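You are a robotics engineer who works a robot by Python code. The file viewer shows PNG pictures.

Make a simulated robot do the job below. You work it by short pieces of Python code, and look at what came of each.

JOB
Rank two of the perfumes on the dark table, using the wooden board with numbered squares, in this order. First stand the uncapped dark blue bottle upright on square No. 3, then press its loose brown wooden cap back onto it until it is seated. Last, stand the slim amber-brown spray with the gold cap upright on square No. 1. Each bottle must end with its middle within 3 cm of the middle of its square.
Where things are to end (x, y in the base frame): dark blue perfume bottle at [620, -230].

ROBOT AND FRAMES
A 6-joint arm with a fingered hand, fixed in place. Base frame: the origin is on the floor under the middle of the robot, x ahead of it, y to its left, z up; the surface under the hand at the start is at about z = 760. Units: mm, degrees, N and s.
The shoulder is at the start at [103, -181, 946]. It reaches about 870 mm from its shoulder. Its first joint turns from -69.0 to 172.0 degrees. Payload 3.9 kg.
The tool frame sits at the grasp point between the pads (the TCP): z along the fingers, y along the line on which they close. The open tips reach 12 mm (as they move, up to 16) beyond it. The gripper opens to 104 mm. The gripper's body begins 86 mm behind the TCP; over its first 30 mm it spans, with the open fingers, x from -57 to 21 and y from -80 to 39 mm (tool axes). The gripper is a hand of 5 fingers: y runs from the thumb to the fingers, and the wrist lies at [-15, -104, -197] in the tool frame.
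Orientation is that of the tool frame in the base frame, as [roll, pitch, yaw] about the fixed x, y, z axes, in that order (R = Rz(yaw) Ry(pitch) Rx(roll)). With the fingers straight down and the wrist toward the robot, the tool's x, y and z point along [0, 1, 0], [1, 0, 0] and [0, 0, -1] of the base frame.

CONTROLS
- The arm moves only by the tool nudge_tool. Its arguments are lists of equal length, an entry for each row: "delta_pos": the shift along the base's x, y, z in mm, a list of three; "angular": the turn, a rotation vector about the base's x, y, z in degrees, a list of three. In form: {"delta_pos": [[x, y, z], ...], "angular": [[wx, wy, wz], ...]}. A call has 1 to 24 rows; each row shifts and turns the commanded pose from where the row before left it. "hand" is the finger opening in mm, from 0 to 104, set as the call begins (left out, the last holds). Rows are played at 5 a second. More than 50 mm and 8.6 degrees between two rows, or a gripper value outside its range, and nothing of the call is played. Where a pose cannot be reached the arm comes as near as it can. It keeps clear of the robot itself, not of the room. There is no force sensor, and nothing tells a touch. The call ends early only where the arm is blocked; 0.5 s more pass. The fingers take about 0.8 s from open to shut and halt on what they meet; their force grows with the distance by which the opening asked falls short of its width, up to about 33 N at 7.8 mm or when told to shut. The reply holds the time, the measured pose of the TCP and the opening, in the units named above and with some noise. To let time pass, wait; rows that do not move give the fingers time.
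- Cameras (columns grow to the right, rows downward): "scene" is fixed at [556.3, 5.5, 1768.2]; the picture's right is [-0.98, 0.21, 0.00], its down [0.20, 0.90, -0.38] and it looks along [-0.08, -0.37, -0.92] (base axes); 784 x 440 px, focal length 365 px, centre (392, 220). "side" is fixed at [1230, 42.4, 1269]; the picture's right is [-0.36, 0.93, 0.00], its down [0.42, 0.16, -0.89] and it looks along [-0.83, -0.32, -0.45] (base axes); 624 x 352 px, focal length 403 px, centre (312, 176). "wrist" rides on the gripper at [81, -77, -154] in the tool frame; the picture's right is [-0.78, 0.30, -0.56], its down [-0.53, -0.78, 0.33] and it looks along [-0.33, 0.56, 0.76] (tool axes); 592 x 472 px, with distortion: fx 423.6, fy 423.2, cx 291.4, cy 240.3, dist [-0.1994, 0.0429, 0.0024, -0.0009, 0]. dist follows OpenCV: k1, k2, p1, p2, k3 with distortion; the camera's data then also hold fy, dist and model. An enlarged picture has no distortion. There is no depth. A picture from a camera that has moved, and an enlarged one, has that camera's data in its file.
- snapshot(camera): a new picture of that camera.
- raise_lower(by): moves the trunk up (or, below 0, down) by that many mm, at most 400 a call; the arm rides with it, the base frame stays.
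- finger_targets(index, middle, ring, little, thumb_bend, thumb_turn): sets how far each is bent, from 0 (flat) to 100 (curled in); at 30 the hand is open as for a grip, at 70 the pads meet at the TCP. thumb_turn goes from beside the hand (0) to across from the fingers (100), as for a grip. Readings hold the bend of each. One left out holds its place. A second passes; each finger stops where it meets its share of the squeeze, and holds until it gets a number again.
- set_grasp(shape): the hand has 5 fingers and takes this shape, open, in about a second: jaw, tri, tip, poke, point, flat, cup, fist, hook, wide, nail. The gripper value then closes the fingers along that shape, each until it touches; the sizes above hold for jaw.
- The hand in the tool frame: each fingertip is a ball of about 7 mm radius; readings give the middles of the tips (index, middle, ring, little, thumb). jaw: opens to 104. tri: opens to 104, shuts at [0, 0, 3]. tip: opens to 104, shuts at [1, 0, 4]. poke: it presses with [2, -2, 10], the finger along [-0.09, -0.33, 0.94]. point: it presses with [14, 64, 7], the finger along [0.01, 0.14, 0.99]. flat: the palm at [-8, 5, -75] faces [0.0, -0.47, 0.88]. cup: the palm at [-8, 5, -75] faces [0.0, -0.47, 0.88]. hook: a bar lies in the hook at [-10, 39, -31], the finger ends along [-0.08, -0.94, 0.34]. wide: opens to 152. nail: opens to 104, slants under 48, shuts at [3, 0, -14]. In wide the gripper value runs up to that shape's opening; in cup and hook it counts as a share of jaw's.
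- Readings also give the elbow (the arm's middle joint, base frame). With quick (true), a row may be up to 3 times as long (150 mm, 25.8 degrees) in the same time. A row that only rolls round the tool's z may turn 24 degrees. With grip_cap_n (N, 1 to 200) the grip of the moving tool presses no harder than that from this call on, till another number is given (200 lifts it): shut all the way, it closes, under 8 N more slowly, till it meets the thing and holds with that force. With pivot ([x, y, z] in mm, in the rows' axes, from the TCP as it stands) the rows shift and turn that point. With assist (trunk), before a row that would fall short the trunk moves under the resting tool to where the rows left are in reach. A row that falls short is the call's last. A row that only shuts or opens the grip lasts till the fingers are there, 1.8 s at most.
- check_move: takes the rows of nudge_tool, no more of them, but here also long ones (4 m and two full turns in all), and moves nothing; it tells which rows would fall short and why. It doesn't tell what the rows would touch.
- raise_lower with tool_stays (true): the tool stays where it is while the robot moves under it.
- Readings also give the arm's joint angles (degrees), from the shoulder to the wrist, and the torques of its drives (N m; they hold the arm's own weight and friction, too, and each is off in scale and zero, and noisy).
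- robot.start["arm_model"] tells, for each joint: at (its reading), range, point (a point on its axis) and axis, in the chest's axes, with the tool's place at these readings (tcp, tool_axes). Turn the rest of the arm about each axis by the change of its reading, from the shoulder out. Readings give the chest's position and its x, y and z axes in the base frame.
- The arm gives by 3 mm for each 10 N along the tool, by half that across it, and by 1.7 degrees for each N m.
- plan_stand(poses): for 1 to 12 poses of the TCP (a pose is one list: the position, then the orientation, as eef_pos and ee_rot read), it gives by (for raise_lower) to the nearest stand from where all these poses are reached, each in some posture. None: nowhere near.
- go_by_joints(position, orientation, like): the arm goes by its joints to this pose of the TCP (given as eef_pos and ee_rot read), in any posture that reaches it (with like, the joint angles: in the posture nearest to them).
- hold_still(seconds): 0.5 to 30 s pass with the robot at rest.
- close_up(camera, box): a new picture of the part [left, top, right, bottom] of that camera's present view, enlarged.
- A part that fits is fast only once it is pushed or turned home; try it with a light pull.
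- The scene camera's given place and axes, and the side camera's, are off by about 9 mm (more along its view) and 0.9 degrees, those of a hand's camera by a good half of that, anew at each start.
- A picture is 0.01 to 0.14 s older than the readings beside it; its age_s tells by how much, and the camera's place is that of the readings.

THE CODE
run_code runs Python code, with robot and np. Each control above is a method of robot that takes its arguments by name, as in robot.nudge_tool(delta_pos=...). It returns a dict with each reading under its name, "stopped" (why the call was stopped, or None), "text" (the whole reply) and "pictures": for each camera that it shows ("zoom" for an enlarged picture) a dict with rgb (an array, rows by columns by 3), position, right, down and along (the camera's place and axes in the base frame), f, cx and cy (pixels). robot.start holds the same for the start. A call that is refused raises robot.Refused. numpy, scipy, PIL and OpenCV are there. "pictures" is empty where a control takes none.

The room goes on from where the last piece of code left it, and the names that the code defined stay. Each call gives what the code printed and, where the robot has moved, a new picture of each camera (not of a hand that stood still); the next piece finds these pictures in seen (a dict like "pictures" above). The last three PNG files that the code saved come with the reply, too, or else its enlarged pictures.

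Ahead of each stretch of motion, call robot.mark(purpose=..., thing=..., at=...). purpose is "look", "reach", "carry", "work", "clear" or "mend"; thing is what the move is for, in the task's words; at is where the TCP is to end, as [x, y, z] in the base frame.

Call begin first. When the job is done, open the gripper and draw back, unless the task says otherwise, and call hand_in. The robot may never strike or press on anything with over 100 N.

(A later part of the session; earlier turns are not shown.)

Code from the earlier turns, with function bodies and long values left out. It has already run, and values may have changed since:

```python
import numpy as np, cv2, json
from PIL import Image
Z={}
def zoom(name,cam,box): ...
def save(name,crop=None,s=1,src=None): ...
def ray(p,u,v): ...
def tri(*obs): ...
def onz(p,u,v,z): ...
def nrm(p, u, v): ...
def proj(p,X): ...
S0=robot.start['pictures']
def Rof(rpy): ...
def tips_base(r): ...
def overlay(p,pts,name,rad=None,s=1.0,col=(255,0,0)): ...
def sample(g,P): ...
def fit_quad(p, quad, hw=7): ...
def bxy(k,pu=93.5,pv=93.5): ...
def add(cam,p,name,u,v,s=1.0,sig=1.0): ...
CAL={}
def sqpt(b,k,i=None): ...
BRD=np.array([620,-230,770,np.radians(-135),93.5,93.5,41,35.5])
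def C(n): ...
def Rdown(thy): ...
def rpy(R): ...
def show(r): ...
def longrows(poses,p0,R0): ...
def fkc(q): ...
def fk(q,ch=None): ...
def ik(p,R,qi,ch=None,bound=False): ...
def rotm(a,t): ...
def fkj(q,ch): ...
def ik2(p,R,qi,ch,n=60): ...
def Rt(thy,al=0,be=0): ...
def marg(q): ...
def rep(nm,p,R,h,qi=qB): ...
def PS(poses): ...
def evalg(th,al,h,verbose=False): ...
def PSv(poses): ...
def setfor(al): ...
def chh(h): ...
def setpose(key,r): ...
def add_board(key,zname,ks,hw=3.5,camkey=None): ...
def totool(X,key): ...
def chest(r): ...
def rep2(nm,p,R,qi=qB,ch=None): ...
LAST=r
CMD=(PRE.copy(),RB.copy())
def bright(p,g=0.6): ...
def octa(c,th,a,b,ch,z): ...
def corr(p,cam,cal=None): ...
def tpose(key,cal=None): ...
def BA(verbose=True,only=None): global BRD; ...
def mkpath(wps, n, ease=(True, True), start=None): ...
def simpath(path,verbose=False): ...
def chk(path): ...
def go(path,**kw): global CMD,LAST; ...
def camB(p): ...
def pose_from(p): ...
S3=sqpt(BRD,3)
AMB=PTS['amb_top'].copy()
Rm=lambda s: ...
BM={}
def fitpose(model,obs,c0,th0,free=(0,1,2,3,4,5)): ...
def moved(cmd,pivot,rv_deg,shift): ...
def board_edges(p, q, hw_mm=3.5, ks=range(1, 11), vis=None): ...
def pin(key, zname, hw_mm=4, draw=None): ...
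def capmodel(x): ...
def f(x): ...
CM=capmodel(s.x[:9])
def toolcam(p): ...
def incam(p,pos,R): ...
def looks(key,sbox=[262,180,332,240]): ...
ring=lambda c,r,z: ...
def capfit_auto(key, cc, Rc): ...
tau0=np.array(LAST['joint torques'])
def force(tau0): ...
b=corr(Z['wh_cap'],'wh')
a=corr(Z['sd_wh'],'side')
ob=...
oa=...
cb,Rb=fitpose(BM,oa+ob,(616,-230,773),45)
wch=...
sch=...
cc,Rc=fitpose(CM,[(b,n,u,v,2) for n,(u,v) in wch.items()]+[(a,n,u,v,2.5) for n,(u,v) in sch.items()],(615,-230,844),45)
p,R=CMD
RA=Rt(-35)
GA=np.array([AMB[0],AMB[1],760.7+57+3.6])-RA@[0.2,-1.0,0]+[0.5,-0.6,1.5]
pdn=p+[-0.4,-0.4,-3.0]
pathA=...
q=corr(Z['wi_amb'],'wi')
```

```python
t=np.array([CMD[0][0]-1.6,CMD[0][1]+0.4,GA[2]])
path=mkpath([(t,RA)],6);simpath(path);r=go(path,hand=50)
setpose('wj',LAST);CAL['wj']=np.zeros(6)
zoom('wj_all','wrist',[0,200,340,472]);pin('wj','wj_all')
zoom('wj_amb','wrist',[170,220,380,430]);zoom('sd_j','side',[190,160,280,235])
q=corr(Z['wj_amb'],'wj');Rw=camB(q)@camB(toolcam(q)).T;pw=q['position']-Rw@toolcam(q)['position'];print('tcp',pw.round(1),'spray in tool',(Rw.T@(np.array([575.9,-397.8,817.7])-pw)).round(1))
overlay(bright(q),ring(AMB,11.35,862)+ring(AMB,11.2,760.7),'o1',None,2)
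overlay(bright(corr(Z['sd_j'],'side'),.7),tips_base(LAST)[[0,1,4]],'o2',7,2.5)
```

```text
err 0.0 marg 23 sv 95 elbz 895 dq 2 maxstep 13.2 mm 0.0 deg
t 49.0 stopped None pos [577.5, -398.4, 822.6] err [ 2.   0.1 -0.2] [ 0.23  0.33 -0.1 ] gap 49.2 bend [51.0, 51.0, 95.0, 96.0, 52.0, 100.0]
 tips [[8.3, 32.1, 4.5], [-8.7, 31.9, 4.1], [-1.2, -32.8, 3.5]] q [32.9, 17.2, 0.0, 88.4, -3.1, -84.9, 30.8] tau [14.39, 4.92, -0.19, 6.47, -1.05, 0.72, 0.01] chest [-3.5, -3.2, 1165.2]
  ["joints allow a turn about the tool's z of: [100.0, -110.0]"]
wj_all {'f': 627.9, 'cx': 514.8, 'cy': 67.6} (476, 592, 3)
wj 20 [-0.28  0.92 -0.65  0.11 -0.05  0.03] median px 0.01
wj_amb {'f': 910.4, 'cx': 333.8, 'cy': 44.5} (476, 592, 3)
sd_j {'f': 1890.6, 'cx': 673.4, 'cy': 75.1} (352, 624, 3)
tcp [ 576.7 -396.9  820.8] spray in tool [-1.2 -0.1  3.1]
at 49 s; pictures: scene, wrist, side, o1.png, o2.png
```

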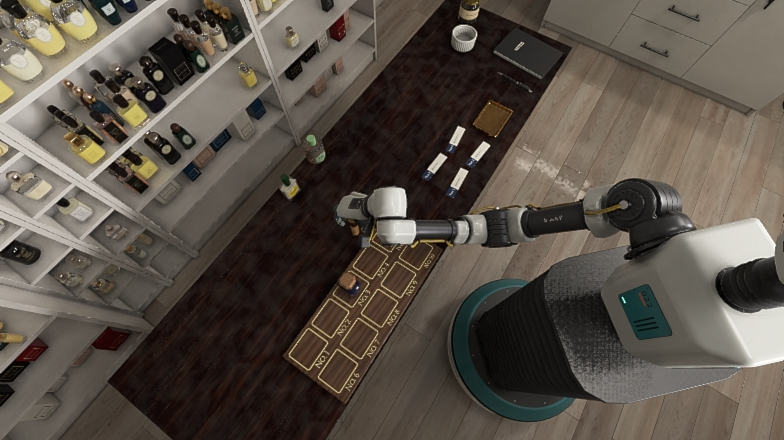

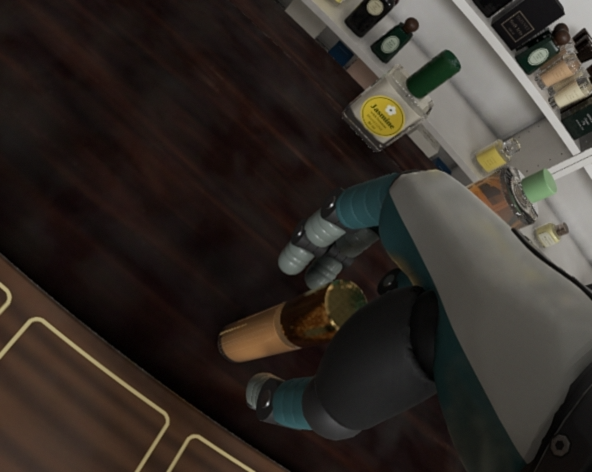

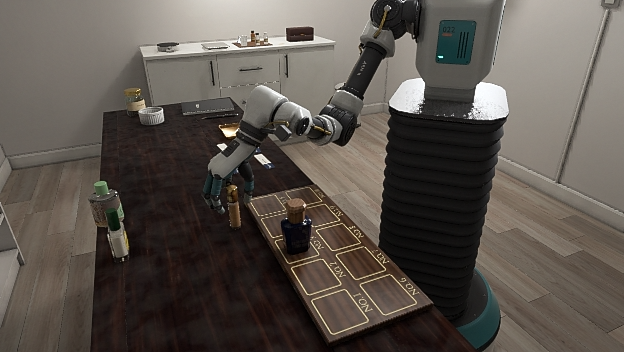

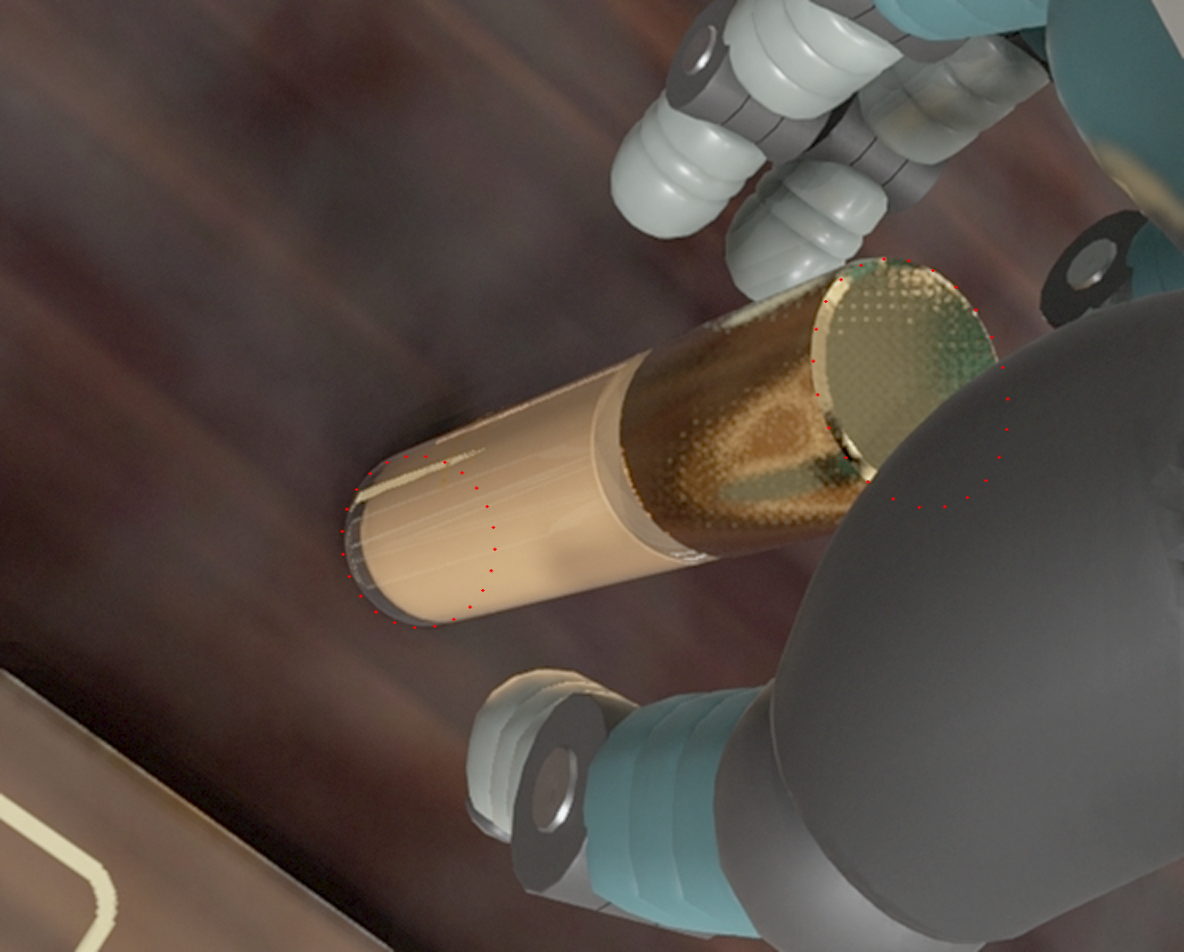

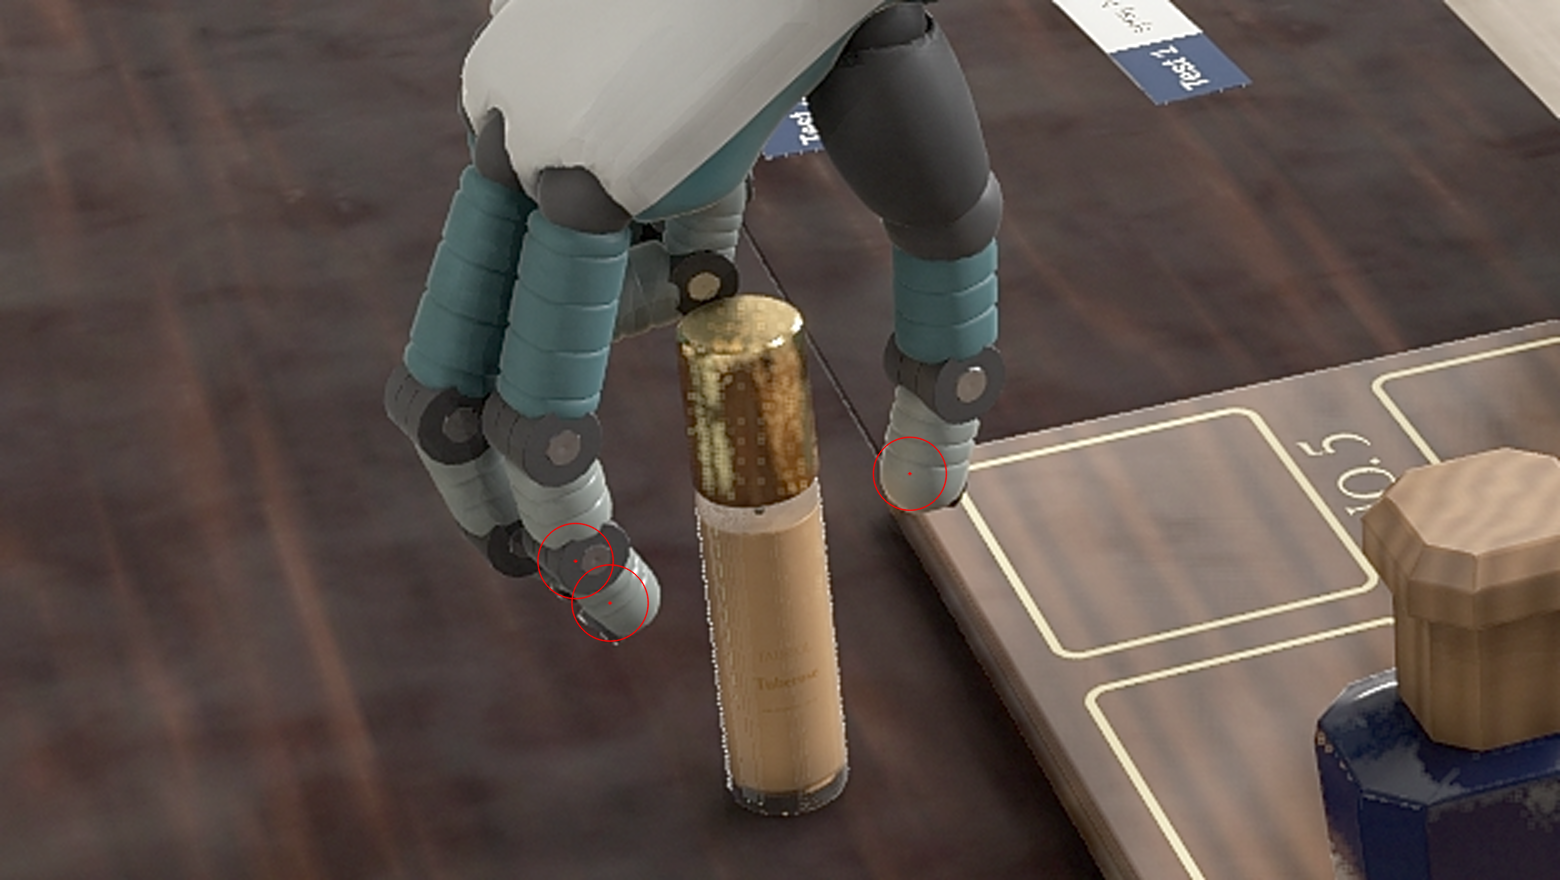

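```python
r=go([(CMD[0]+RA@[-1.2,0,0],RA),(CMD[0]+RA@[-1.2,0,0],RA)],hand=36)
r=go([CMD],hand=14.5,grip_cap_n=12)
setpose('wk',LAST);CAL['wk']=np.zeros(6)
zoom('wk_all','wrist',[0,200,340,472]);pin('wk','wk_all')
zoom('wk_amb','wrist',[170,220,380,430]);zoom('sd_k','side',[190,160,280,235])
def tcp_pinned(key,zn):
    q=corr(Z[zn],key);Rw=camB(q)@camB(toolcam(q)).T;return q['position']-Rw@toolcam(q)['position'],Rw
pk,Rk=tcp_pinned('wk','wk_amb');print(pk.round(1),rpy(Rk).round(2))
overlay(bright(corr(Z['wk_amb'],'wk')),ring(AMB,11.35,862)+ring(AMB,11.2,760.7),'o1',None,2)
overlay(bright(corr(Z['sd_k'],'side'),.7),ring(AMB,11.35,862)+ring(AMB,11.2,760.7),'o2',None,2.5)
```

```text
t 49.9 stopped None pos [575.6, -400.3, 822.7] err [ 0.8 -0.8 -0.1] [ 0.09  0.3  -0.1 ] gap 32.3 bend [59.0, 59.0, 96.0, 97.0, 60.0, 100.0]
 tips [[8.4, 21.5, 2.5], [-9.1, 21.9, 3.1], [1.1, -16.0, 1.9]] q [32.7, 17.5, 0.0, 88.7, -2.8, -84.9, 30.8] tau [14.95, 4.96, 0.11, 6.7, -0.98, 0.65, 0.01] chest [-3.5, -3.2, 1165.2]
  ["joints allow a turn about the tool's z of: [100.0, -110.0]"]
t 51.3 stopped None pos [575.7, -400.3, 822.6] err [ 0.9 -0.8 -0.2] [ 0.09  0.3  -0.1 ] gap 16.0 bend [64.0, 65.0, 99.0, 100.0, 63.0, 100.0]
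 tips [[9.9, 14.2, 4.0], [-8.8, 14.1, 2.7], [0.2, -16.2, 3.1]] q [32.7, 17.5, 0.0, 88.7, -2.8, -84.9, 30.8] tau [14.91, 5.24, 0.05, 6.67, -1.02, 0.72, 0.0] chest [-3.5, -3.3, 1165.2]
  ["joints allow a turn about the tool's z of: [100.0, -110.0]"]
wk_all {'f': 627.9, 'cx': 514.8, 'cy': 67.6} (476, 592, 3)
wk 21 [-1.2   2.01 -1.08  0.1  -0.07 -0.04] median px 0.02
wk_amb {'f': 910.4, 'cx': 333.8, 'cy': 44.5} (476, 592, 3)
sd_k {'f': 1890.6, 'cx': 673.4, 'cy': 75.1} (352, 624, 3)
[ 575.4 -398.4  820.7] [-1.7969e+02 -8.0000e-02  5.4920e+01]
at 51 s; pictures: scene, wrist, side, o1.png, o2.png
```

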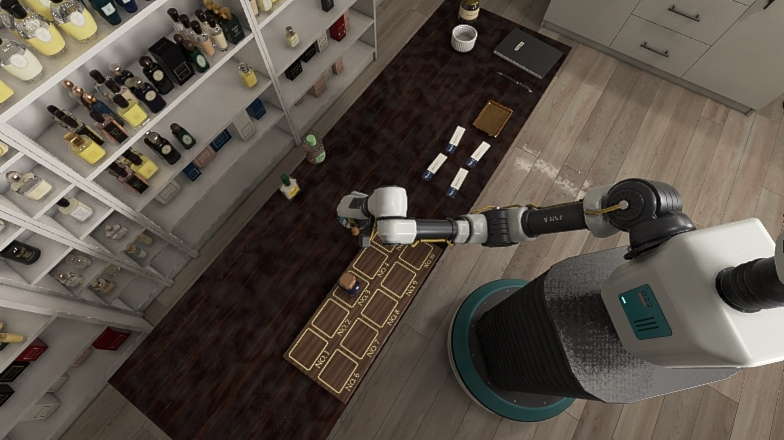

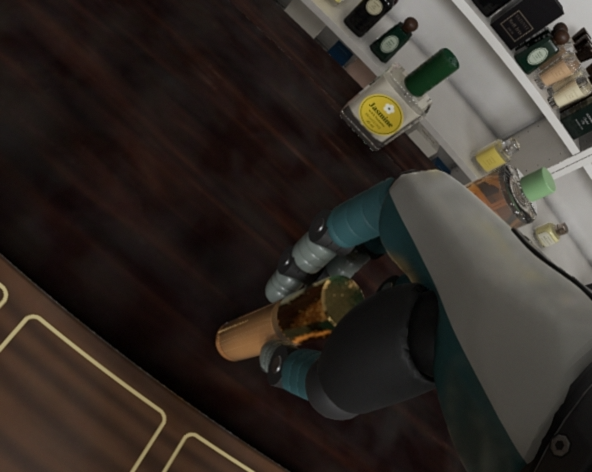

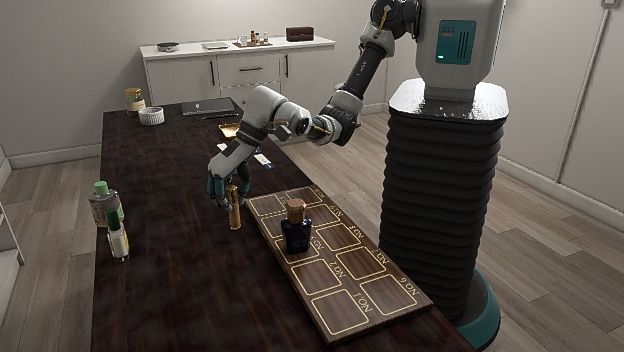

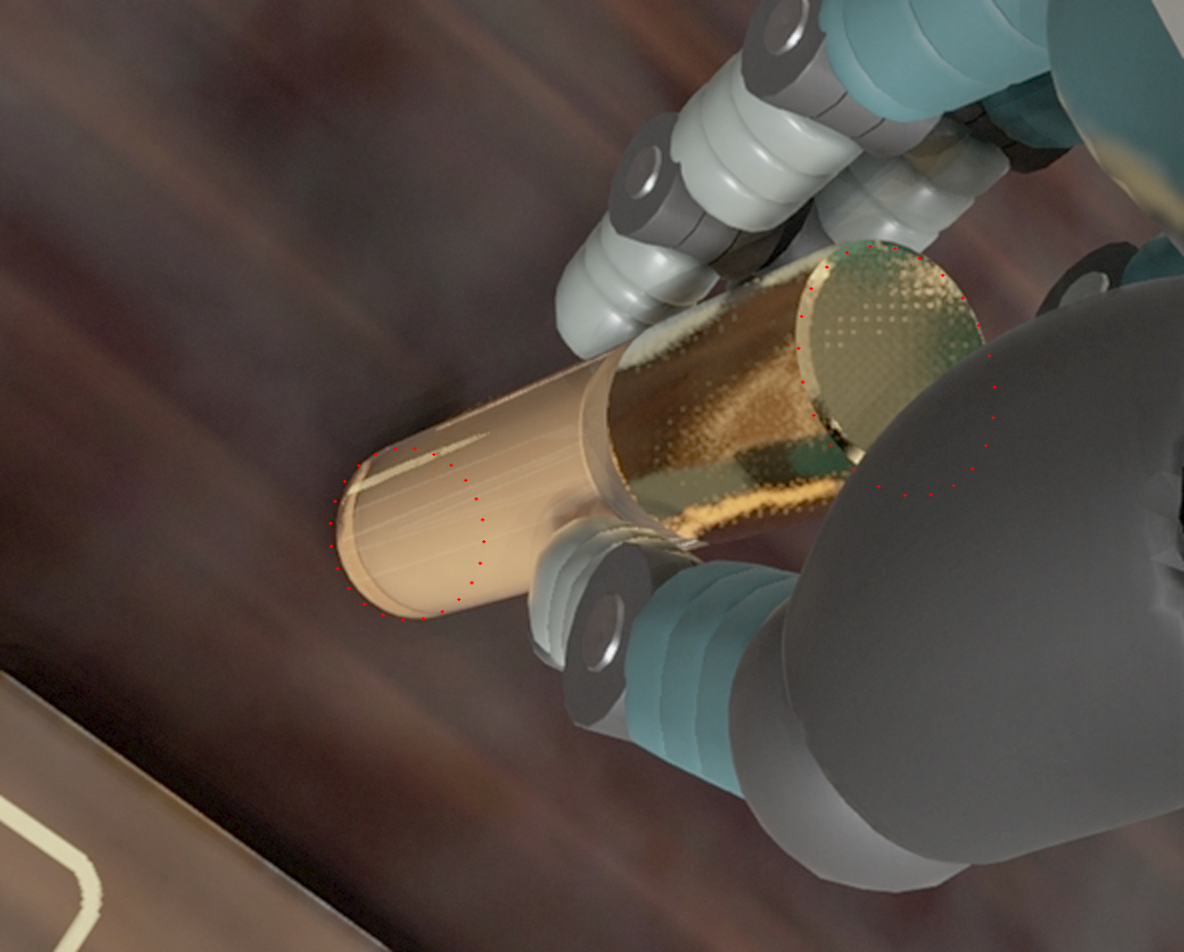

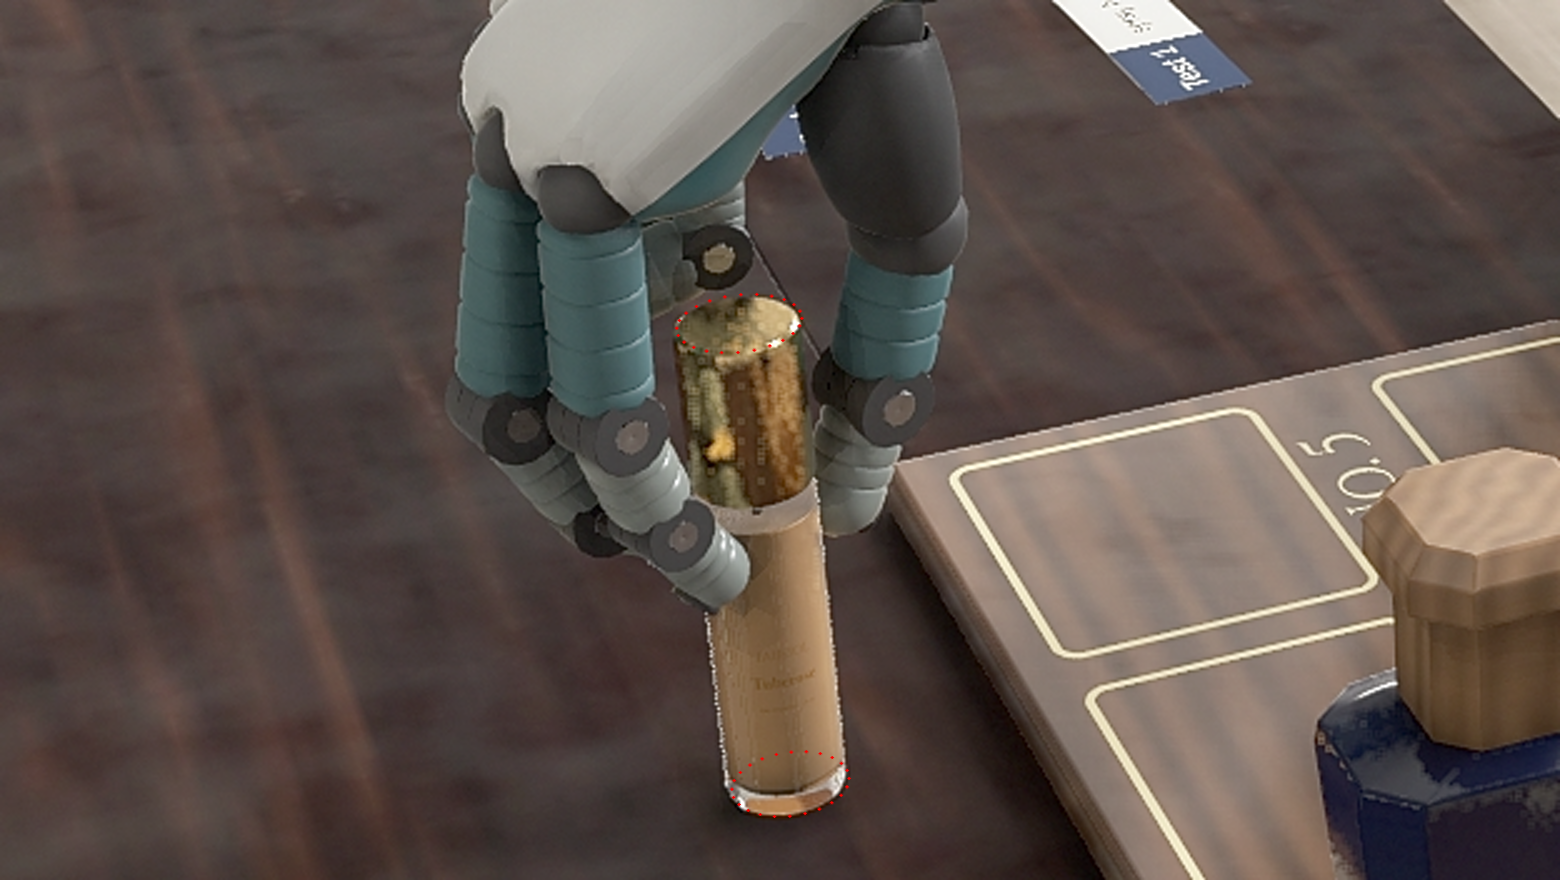

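```python
S1=sqpt(BRD,1);print(S1)
R1=Rt(0)
T1_=np.array([S1[0]+0.5,S1[1]-0.8,835.0])
p=CMD[0]
path=mkpath([(p+[2,0,30],RA),(np.array([630,-375,885]),Rt(-32)),(np.array([705,-295,895]),Rt(-22)),(np.array([738,-180,888]),Rt(-7)),(T1_+[0,-8,36],R1),(T1_+[0,0,15],R1)],18)
for pp,_ in path: print(pp.round(0),end=' ')
print('min distance to blue',min(np.linalg.norm(pp[:2]-[616.5,-229]) for pp,_ in path))
robot.mark(purpose='carry',thing='amber-brown spray',at=T1_.round(0).tolist())
if chk(path):
    r=go(path)
    setpose('wl',LAST);CAL['wl']=np.zeros(6)
    zoom('wl_all','wrist',[0,100,440,472]);pin('wl','wl_all')
    zoom('wl_amb','wrist',[170,220,380,430]);zoom('sd_l','side',[285,205,395,335])
    pl,Rl=tcp_pinned('wl','wl_amb');print(pl.round(1),rpy(Rl).round(2))
    tf=lambda X:pl+Rl@(Rk.T@(X-pk))
    rp=[tf(X) for X in ring(AMB,11.35,862)+ring(AMB,11.2,760.7)]
    overlay(bright(corr(Z['wl_amb'],'wl')),rp,'o1',None,2)
    overlay(bright(corr(Z['sd_l'],'side'),.7),rp,'o2',None,2.5)
```

```text
[747.27081015 -97.20676503 772.99205697]
[ 575. -399.  828.] [ 576. -399.  841.] [ 578. -399.  856.] [ 592. -394.  870.] [ 620. -381.  882.] [ 646. -364.  888.] [ 671. -341.  892.] [ 693. -315.  894.] [ 708. -288.  895.] [ 719. -258.  894.] [ 728. -226.  892.] [ 736. -193.  889.] [ 741. -160.  886.] [ 746. -130.  881.] [ 748. -111.  874.] [ 748. -102.  865.] [748. -99. 854.] [748. -98. 850.] min distance to blue 106.91156125877008
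err 0.0 marg 11 sv 45 elbz 897 dq 6 maxstep 34.2 mm 4.4 deg
every row is in reach
t 55.5 stopped None pos [749.0, -100.5, 848.4] err [ 1.2 -2.5 -1.6] [-0.2  0.3 -0.1] gap 17.1 bend [64.0, 65.0, 100.0, 100.0, 63.0, 100.0]
 tips [[9.3, 14.6, 4.1], [-9.5, 14.6, 3.0], [0.2, -16.2, 3.1]] q [66.5, -12.5, 0.0, 35.7, -13.3, -61.1, 11.7] tau [22.13, -2.32, -0.01, 7.81, -0.88, 0.75, 0.04] chest [-1.7, -1.0, 1164.4]
  ["joints allow a turn about the tool's z of: [30.0, -30.0]"]
wl_all {'f': 461.0, 'cx': 396.1, 'cy': 176.2} (476, 592, 3)
wl 52 [-2.29  1.71 -1.63  0.2   0.02 -0.02] median px 0.04
wl_amb {'f': 910.4, 'cx': 333.8, 'cy': 44.5} (476, 592, 3)
sd_l {'f': 1090.7, 'cx': 236.2, 'cy': -78.5} (352, 624, 3)
[746.3 -97.9 848.3] [-1.7993e+02  8.0000e-02  8.9990e+01]
at 55 s; pictures: scene, wrist, side, o1.png, o2.png
```

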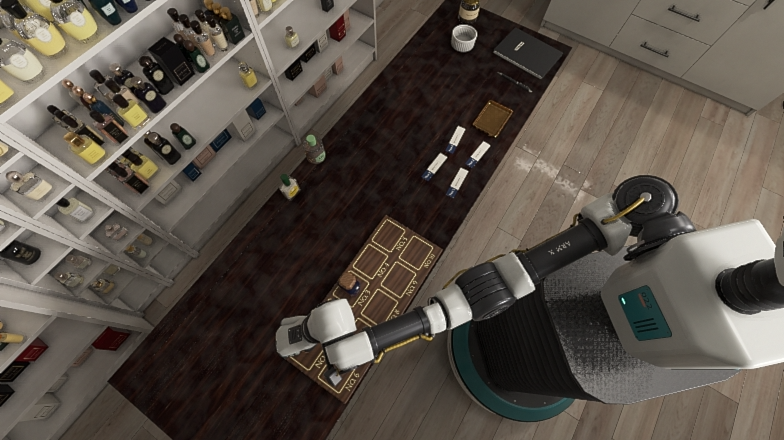

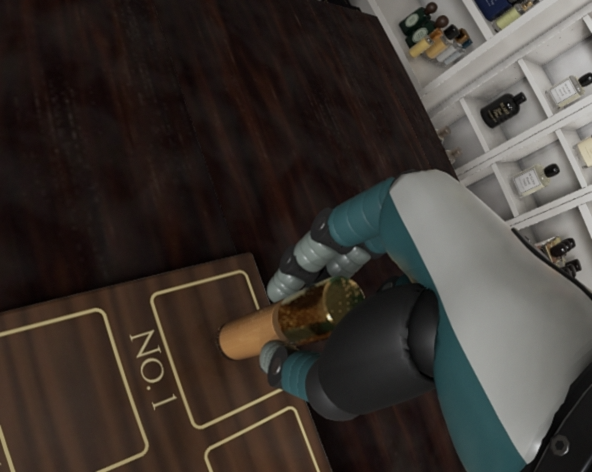

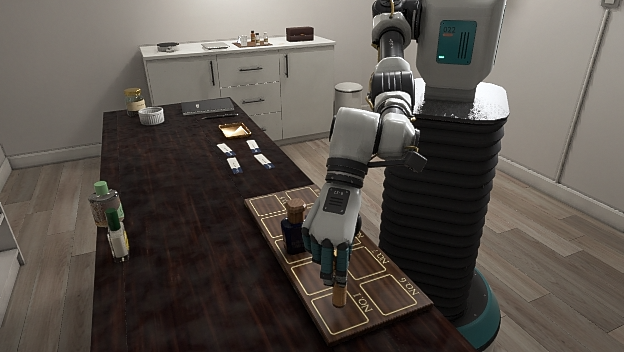

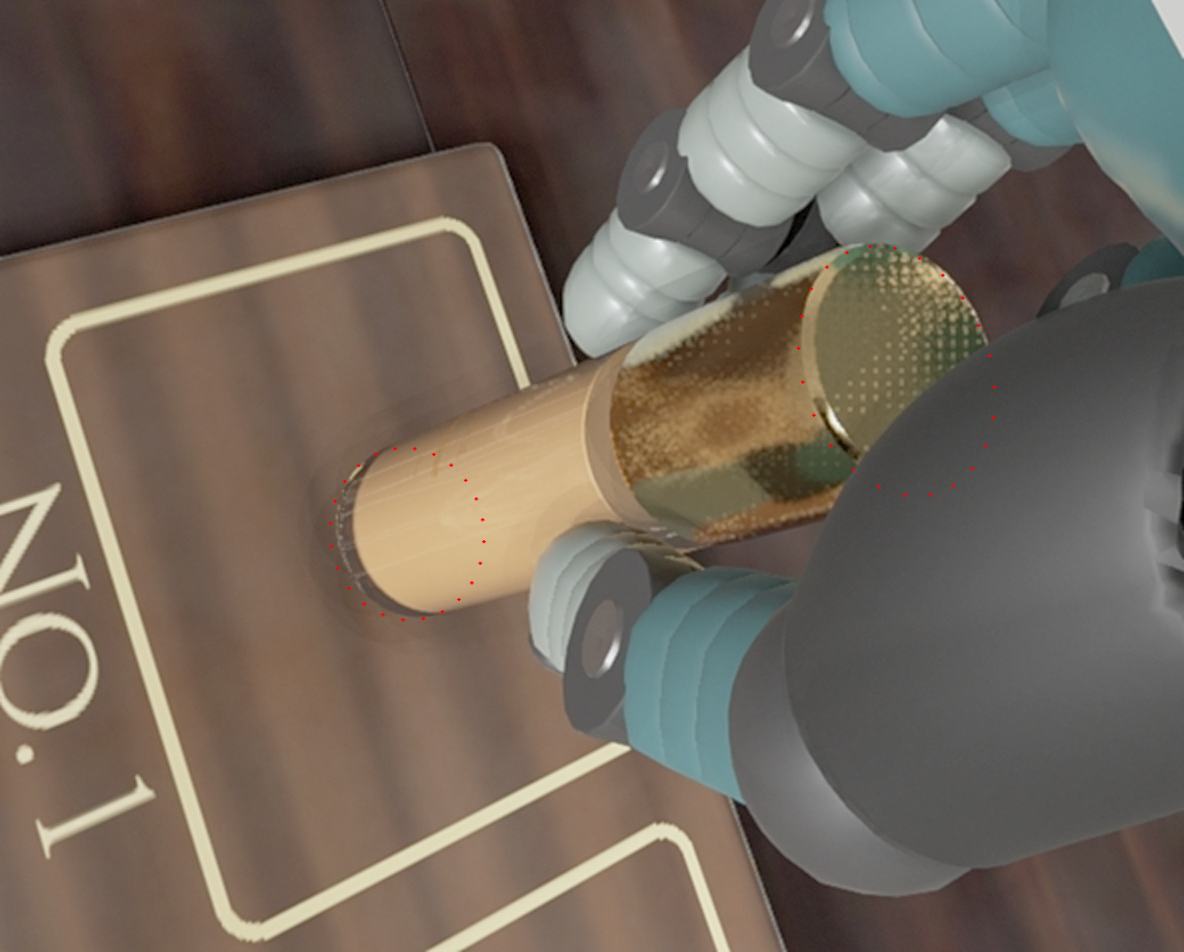

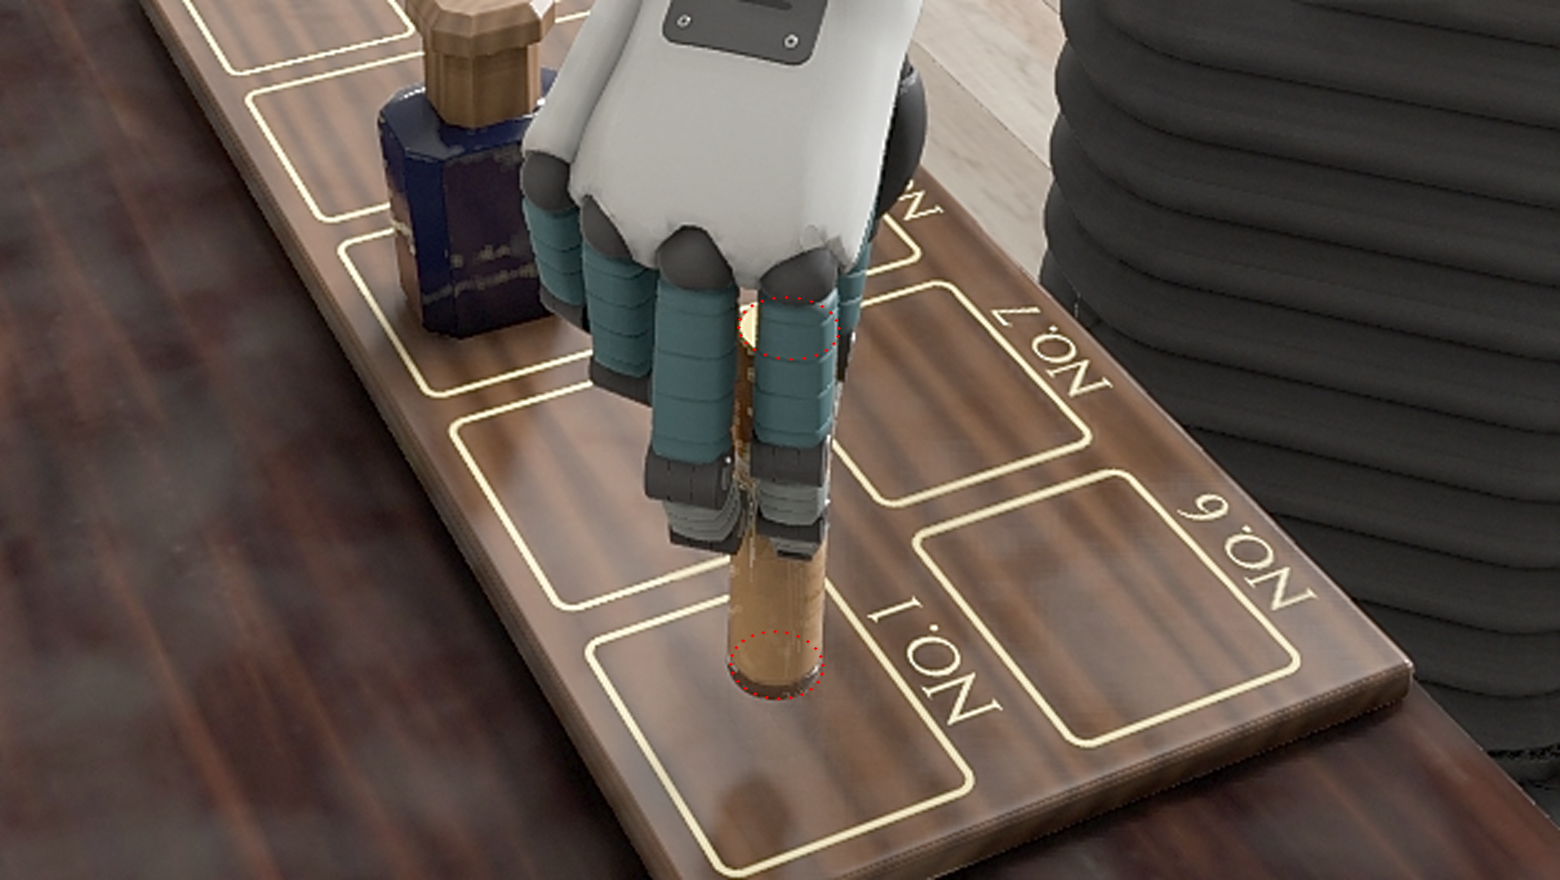

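```python
tauA=np.array(LAST['joint torques'])
path=mkpath([(CMD[0]+[0,0,-16.8],R1)],5)
if chk(path): r=go(path)
setpose('wm',LAST);CAL['wm']=np.zeros(6)
zoom('wm_all','wrist',[0,100,440,472]);pin('wm','wm_all')
zoom('wm_amb','wrist',[170,220,380,430]);zoom('sd_m','side',[305,265,375,330])
pm,Rm_=tcp_pinned('wm','wm_amb');print(pm.round(1),rpy(Rm_).round(2),force(tauA))
c1=pm+Rm_@(Rk.T@(np.array([575.9,-397.8,760.7])-pk));print('base if unmoved in hand',c1.round(1))
rp=ring(c1,11.35,773+101.3)+ring(c1,11.0,773)
overlay(bright(corr(Z['wm_amb'],'wm')),rp,'o1',None,2)
overlay(bright(corr(Z['sd_m'],'side'),.7),rp,'o2',None,2.5)
```

```text
err 0.0 marg 11 sv 44 elbz 1030 dq 1 maxstep 4.4 mm 0.0 deg
every row is in reach
t 57.0 stopped None pos [750.0, -98.4, 833.7] err [ 2.2 -0.4  0.5] [-0.2  0.2 -0.1] gap 16.4 bend [65.0, 65.0, 100.0, 100.0, 64.0, 100.0]
 tips [[8.6, 14.3, 4.3], [-9.5, 13.4, 2.9], [0.3, -14.9, 3.3]] q [67.0, -12.5, 0.0, 31.6, -13.8, -57.5, 12.7] tau [21.54, -2.42, -0.03, 6.6, -0.75, 0.71, 0.02] chest [-2.0, -1.0, 1164.4]
  ["joints allow a turn about the tool's z of: [20.0, -20.0]"]
wm_all {'f': 461.0, 'cx': 396.1, 'cy': 176.2} (476, 592, 3)
wm 47 [-2.1   1.64 -1.65  0.16 -0.07  0.02] median px 0.05
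wm_amb {'f': 910.4, 'cx': 333.8, 'cy': 44.5} (476, 592, 3)
sd_m {'f': 2181.5, 'cx': 160.4, 'cy': -482.0} (352, 624, 3)
[747.7 -96.2 832.3] [-1.7995e+02  8.0000e-02  8.9950e+01] [ 0.3  0.2 -1.5]
base if unmoved in hand [747.9 -95.6 772.4]
at 57 s; pictures: scene, wrist, side, o1.png, o2.png
```

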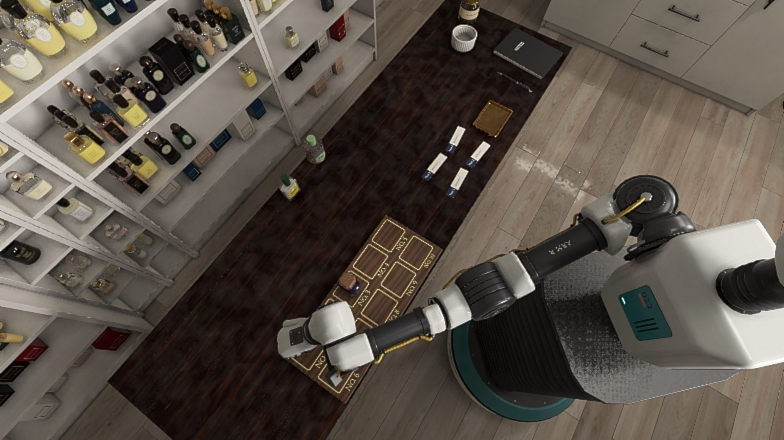

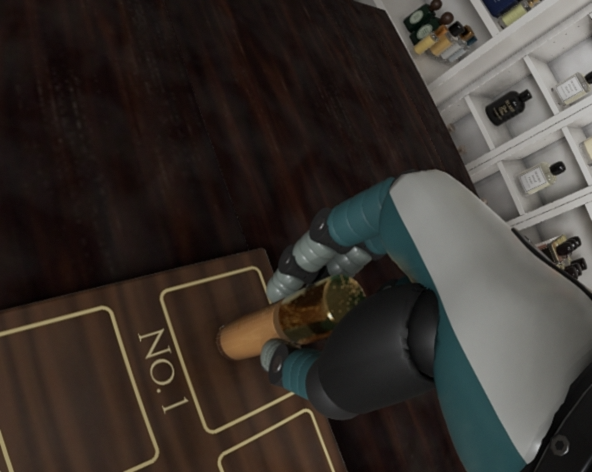

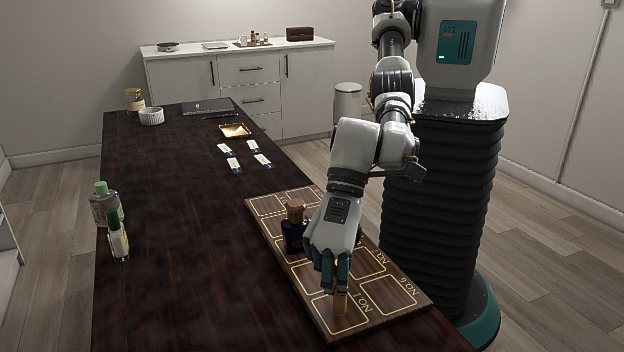

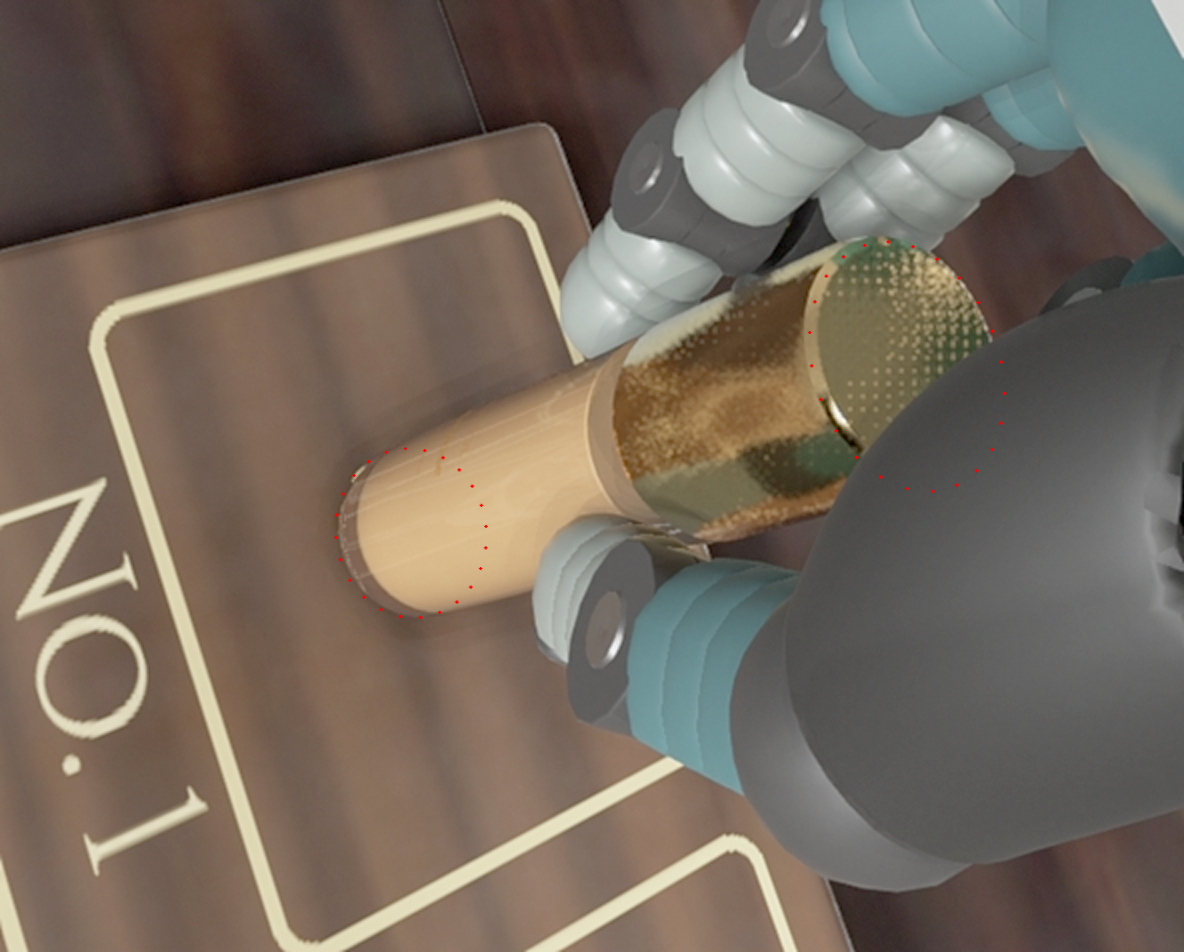

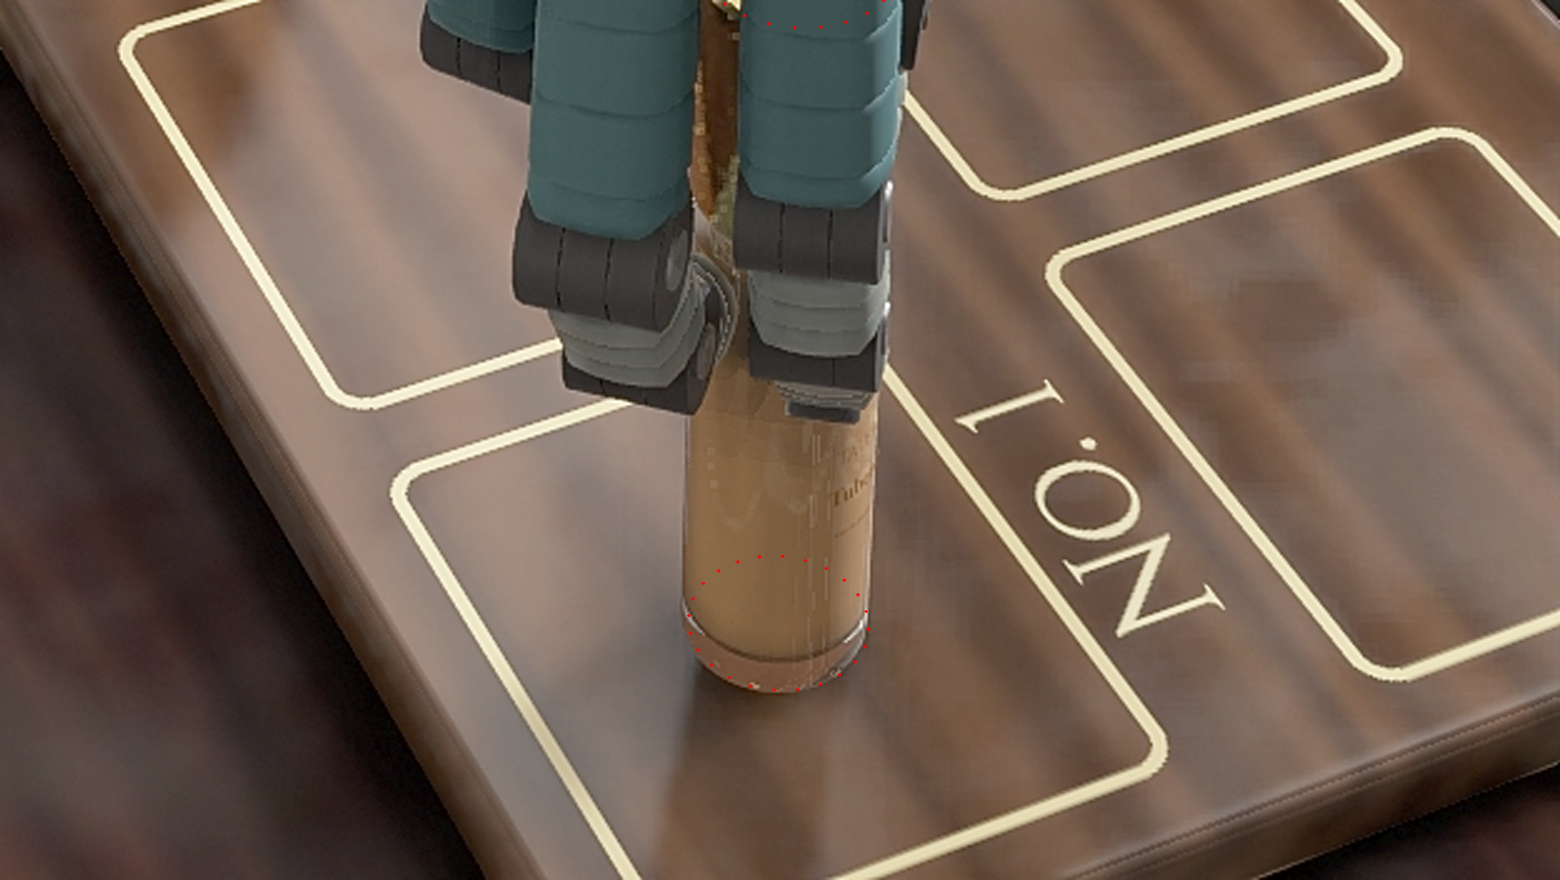

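```python
p=CMD[0]
endp=np.array([690,-105,975.])
robot.mark(purpose='clear',thing='amber-brown spray',at=endp.tolist())
path=[(p.copy(),R1)]+mkpath([(p+[0,0,55],R1),(p+[-12,-1,100],R1),(endp,Rt(0))],9)
if chk(path):
    r=go([CMD],hand=23)
    r=go(path,hand=70)
```

```text
err 0.0 marg 8 sv 43 elbz 1013 dq 8 maxstep 25.5 mm 0.0 deg
every row is in reach
t 58.2 stopped None pos [749.1, -97.2, 833.5] err [1.3 0.8 0.3] [-0.2  0.3 -0.1] gap 23.9 bend [61.0, 62.0, 99.0, 100.0, 61.0, 100.0]
 tips [[8.4, 17.4, 4.5], [-8.6, 18.7, 2.8], [-1.5, -18.8, 3.0]] q [66.7, -12.5, 0.0, 32.1, -13.7, -57.8, 12.6] tau [22.02, -1.48, 0.0, 6.94, -0.88, 0.8, 0.02] chest [-1.8, -1.0, 1164.4]
  ["joints allow a turn about the tool's z of: [20.0, -20.0]"]
t 61.2 stopped None pos [689.7, -106.3, 975.3] err [-0.3 -1.3  0.3] [-0.1  0.2 -0.1] gap 67.9 bend [43.0, 43.0, 95.0, 96.0, 45.0, 99.0]
 tips [[8.6, 41.6, 4.1], [-9.3, 41.7, 2.4], [0.4, -42.9, 3.3]] q [62.6, -15.4, 0.0, 68.6, -14.7, -89.5, 5.5] tau [20.0, -2.96, -0.08, 6.35, -0.73, 0.67, -0.02] chest [-2.1, -1.0, 1164.4]
  ["joints allow a turn about the tool's z of: [70.0, -70.0]"]
at 61 s; pictures: scene, wrist, side
```

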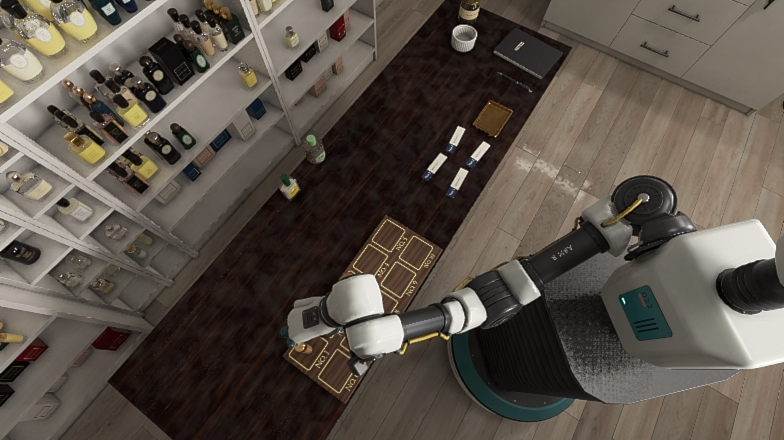

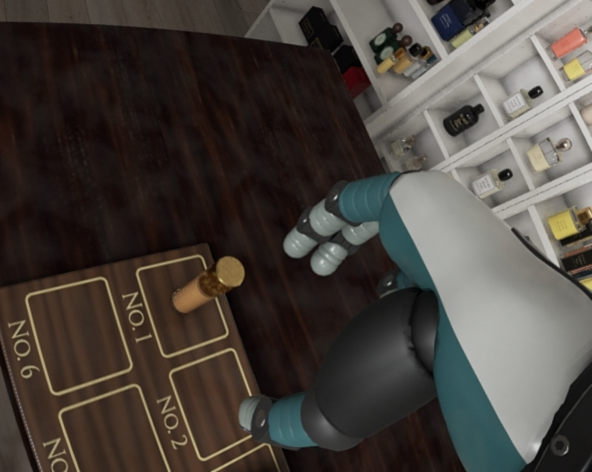

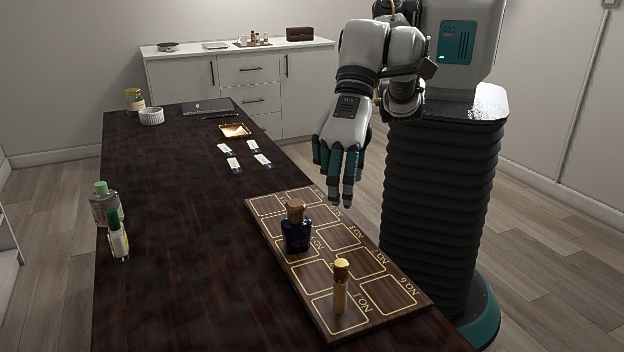

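```python
zoom('sd_fin','side',[235,185,435,340]);zoom('sd_blueF','side',[267,192,327,257])
a=corr(Z['sd_blueF'],'side')
print('blue picture change since capping',np.abs(Z['sd_blueF']['rgb'][20:345,215:400].astype(float)-Z['sd_blue9']['rgb'][20:345,215:400]).mean())
cb,Rb=fitpose(BM,[(a,n,u,v,2.5) for n,(u,v) in {'s7':(687,496),'s0':(944,432),'s1':(974,391),'s6':(609,478),'b7':(720,854),'b0':(923,802),'b6':(655,838)}.items()],(616,-230,773),45,free=(0,1,5))
print('blue off its middle',np.linalg.norm(cb[:2]-S3[:2]).round(1))
overlay(bright(corr(Z['sd_fin'],'side'),.7),ring(c1,11.35,874.3)+ring(c1,11,773)+octa(cb,45.5,19.6,28,8.6,838.2),'o1',None,2.5)
print('spray off its middle',np.linalg.norm(c1[:2]-S1[:2]).round(1))
d=[np.abs(seen[k]['rgb'].astype(int)-S0[k]['rgb']).max(2) for k in('scene','side')]
Image.fromarray(np.clip(np.vstack([d[0],np.pad(d[1],((0,0),(0,160)))])*3,0,255).astype(np.uint8)).save('o2.png')
```

```text
sd_fin {'f': 914.8, 'cx': 259.8, 'cy': -20.4} (352, 624, 3)
sd_blueF {'f': 2181.5, 'cx': 393.2, 'cy': -86.6} (352, 624, 3)
blue picture change since capping 10.91334164934165
code35:17: RuntimeWarning: invalid value encountered in arccos
  print('c',c.round(2),'axis',R[:,2].round(4),'tilt %.2f'%np.degrees(np.arccos(R[2,2])),'yaw %.1f'%np.degrees(np.arctan2(R[1,0],R[0,0])),'rms mm %.2f'%np.sqrt(np.mean(np.square(s.fun))))
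c [ 615.87 -229.32  773.  ] axis [0. 0. 1.] tilt nan yaw 44.4 rms mm 0.36
blue off its middle 1.7
spray off its middle 1.7
at 61 s; pictures: o1.png, o2.png
```

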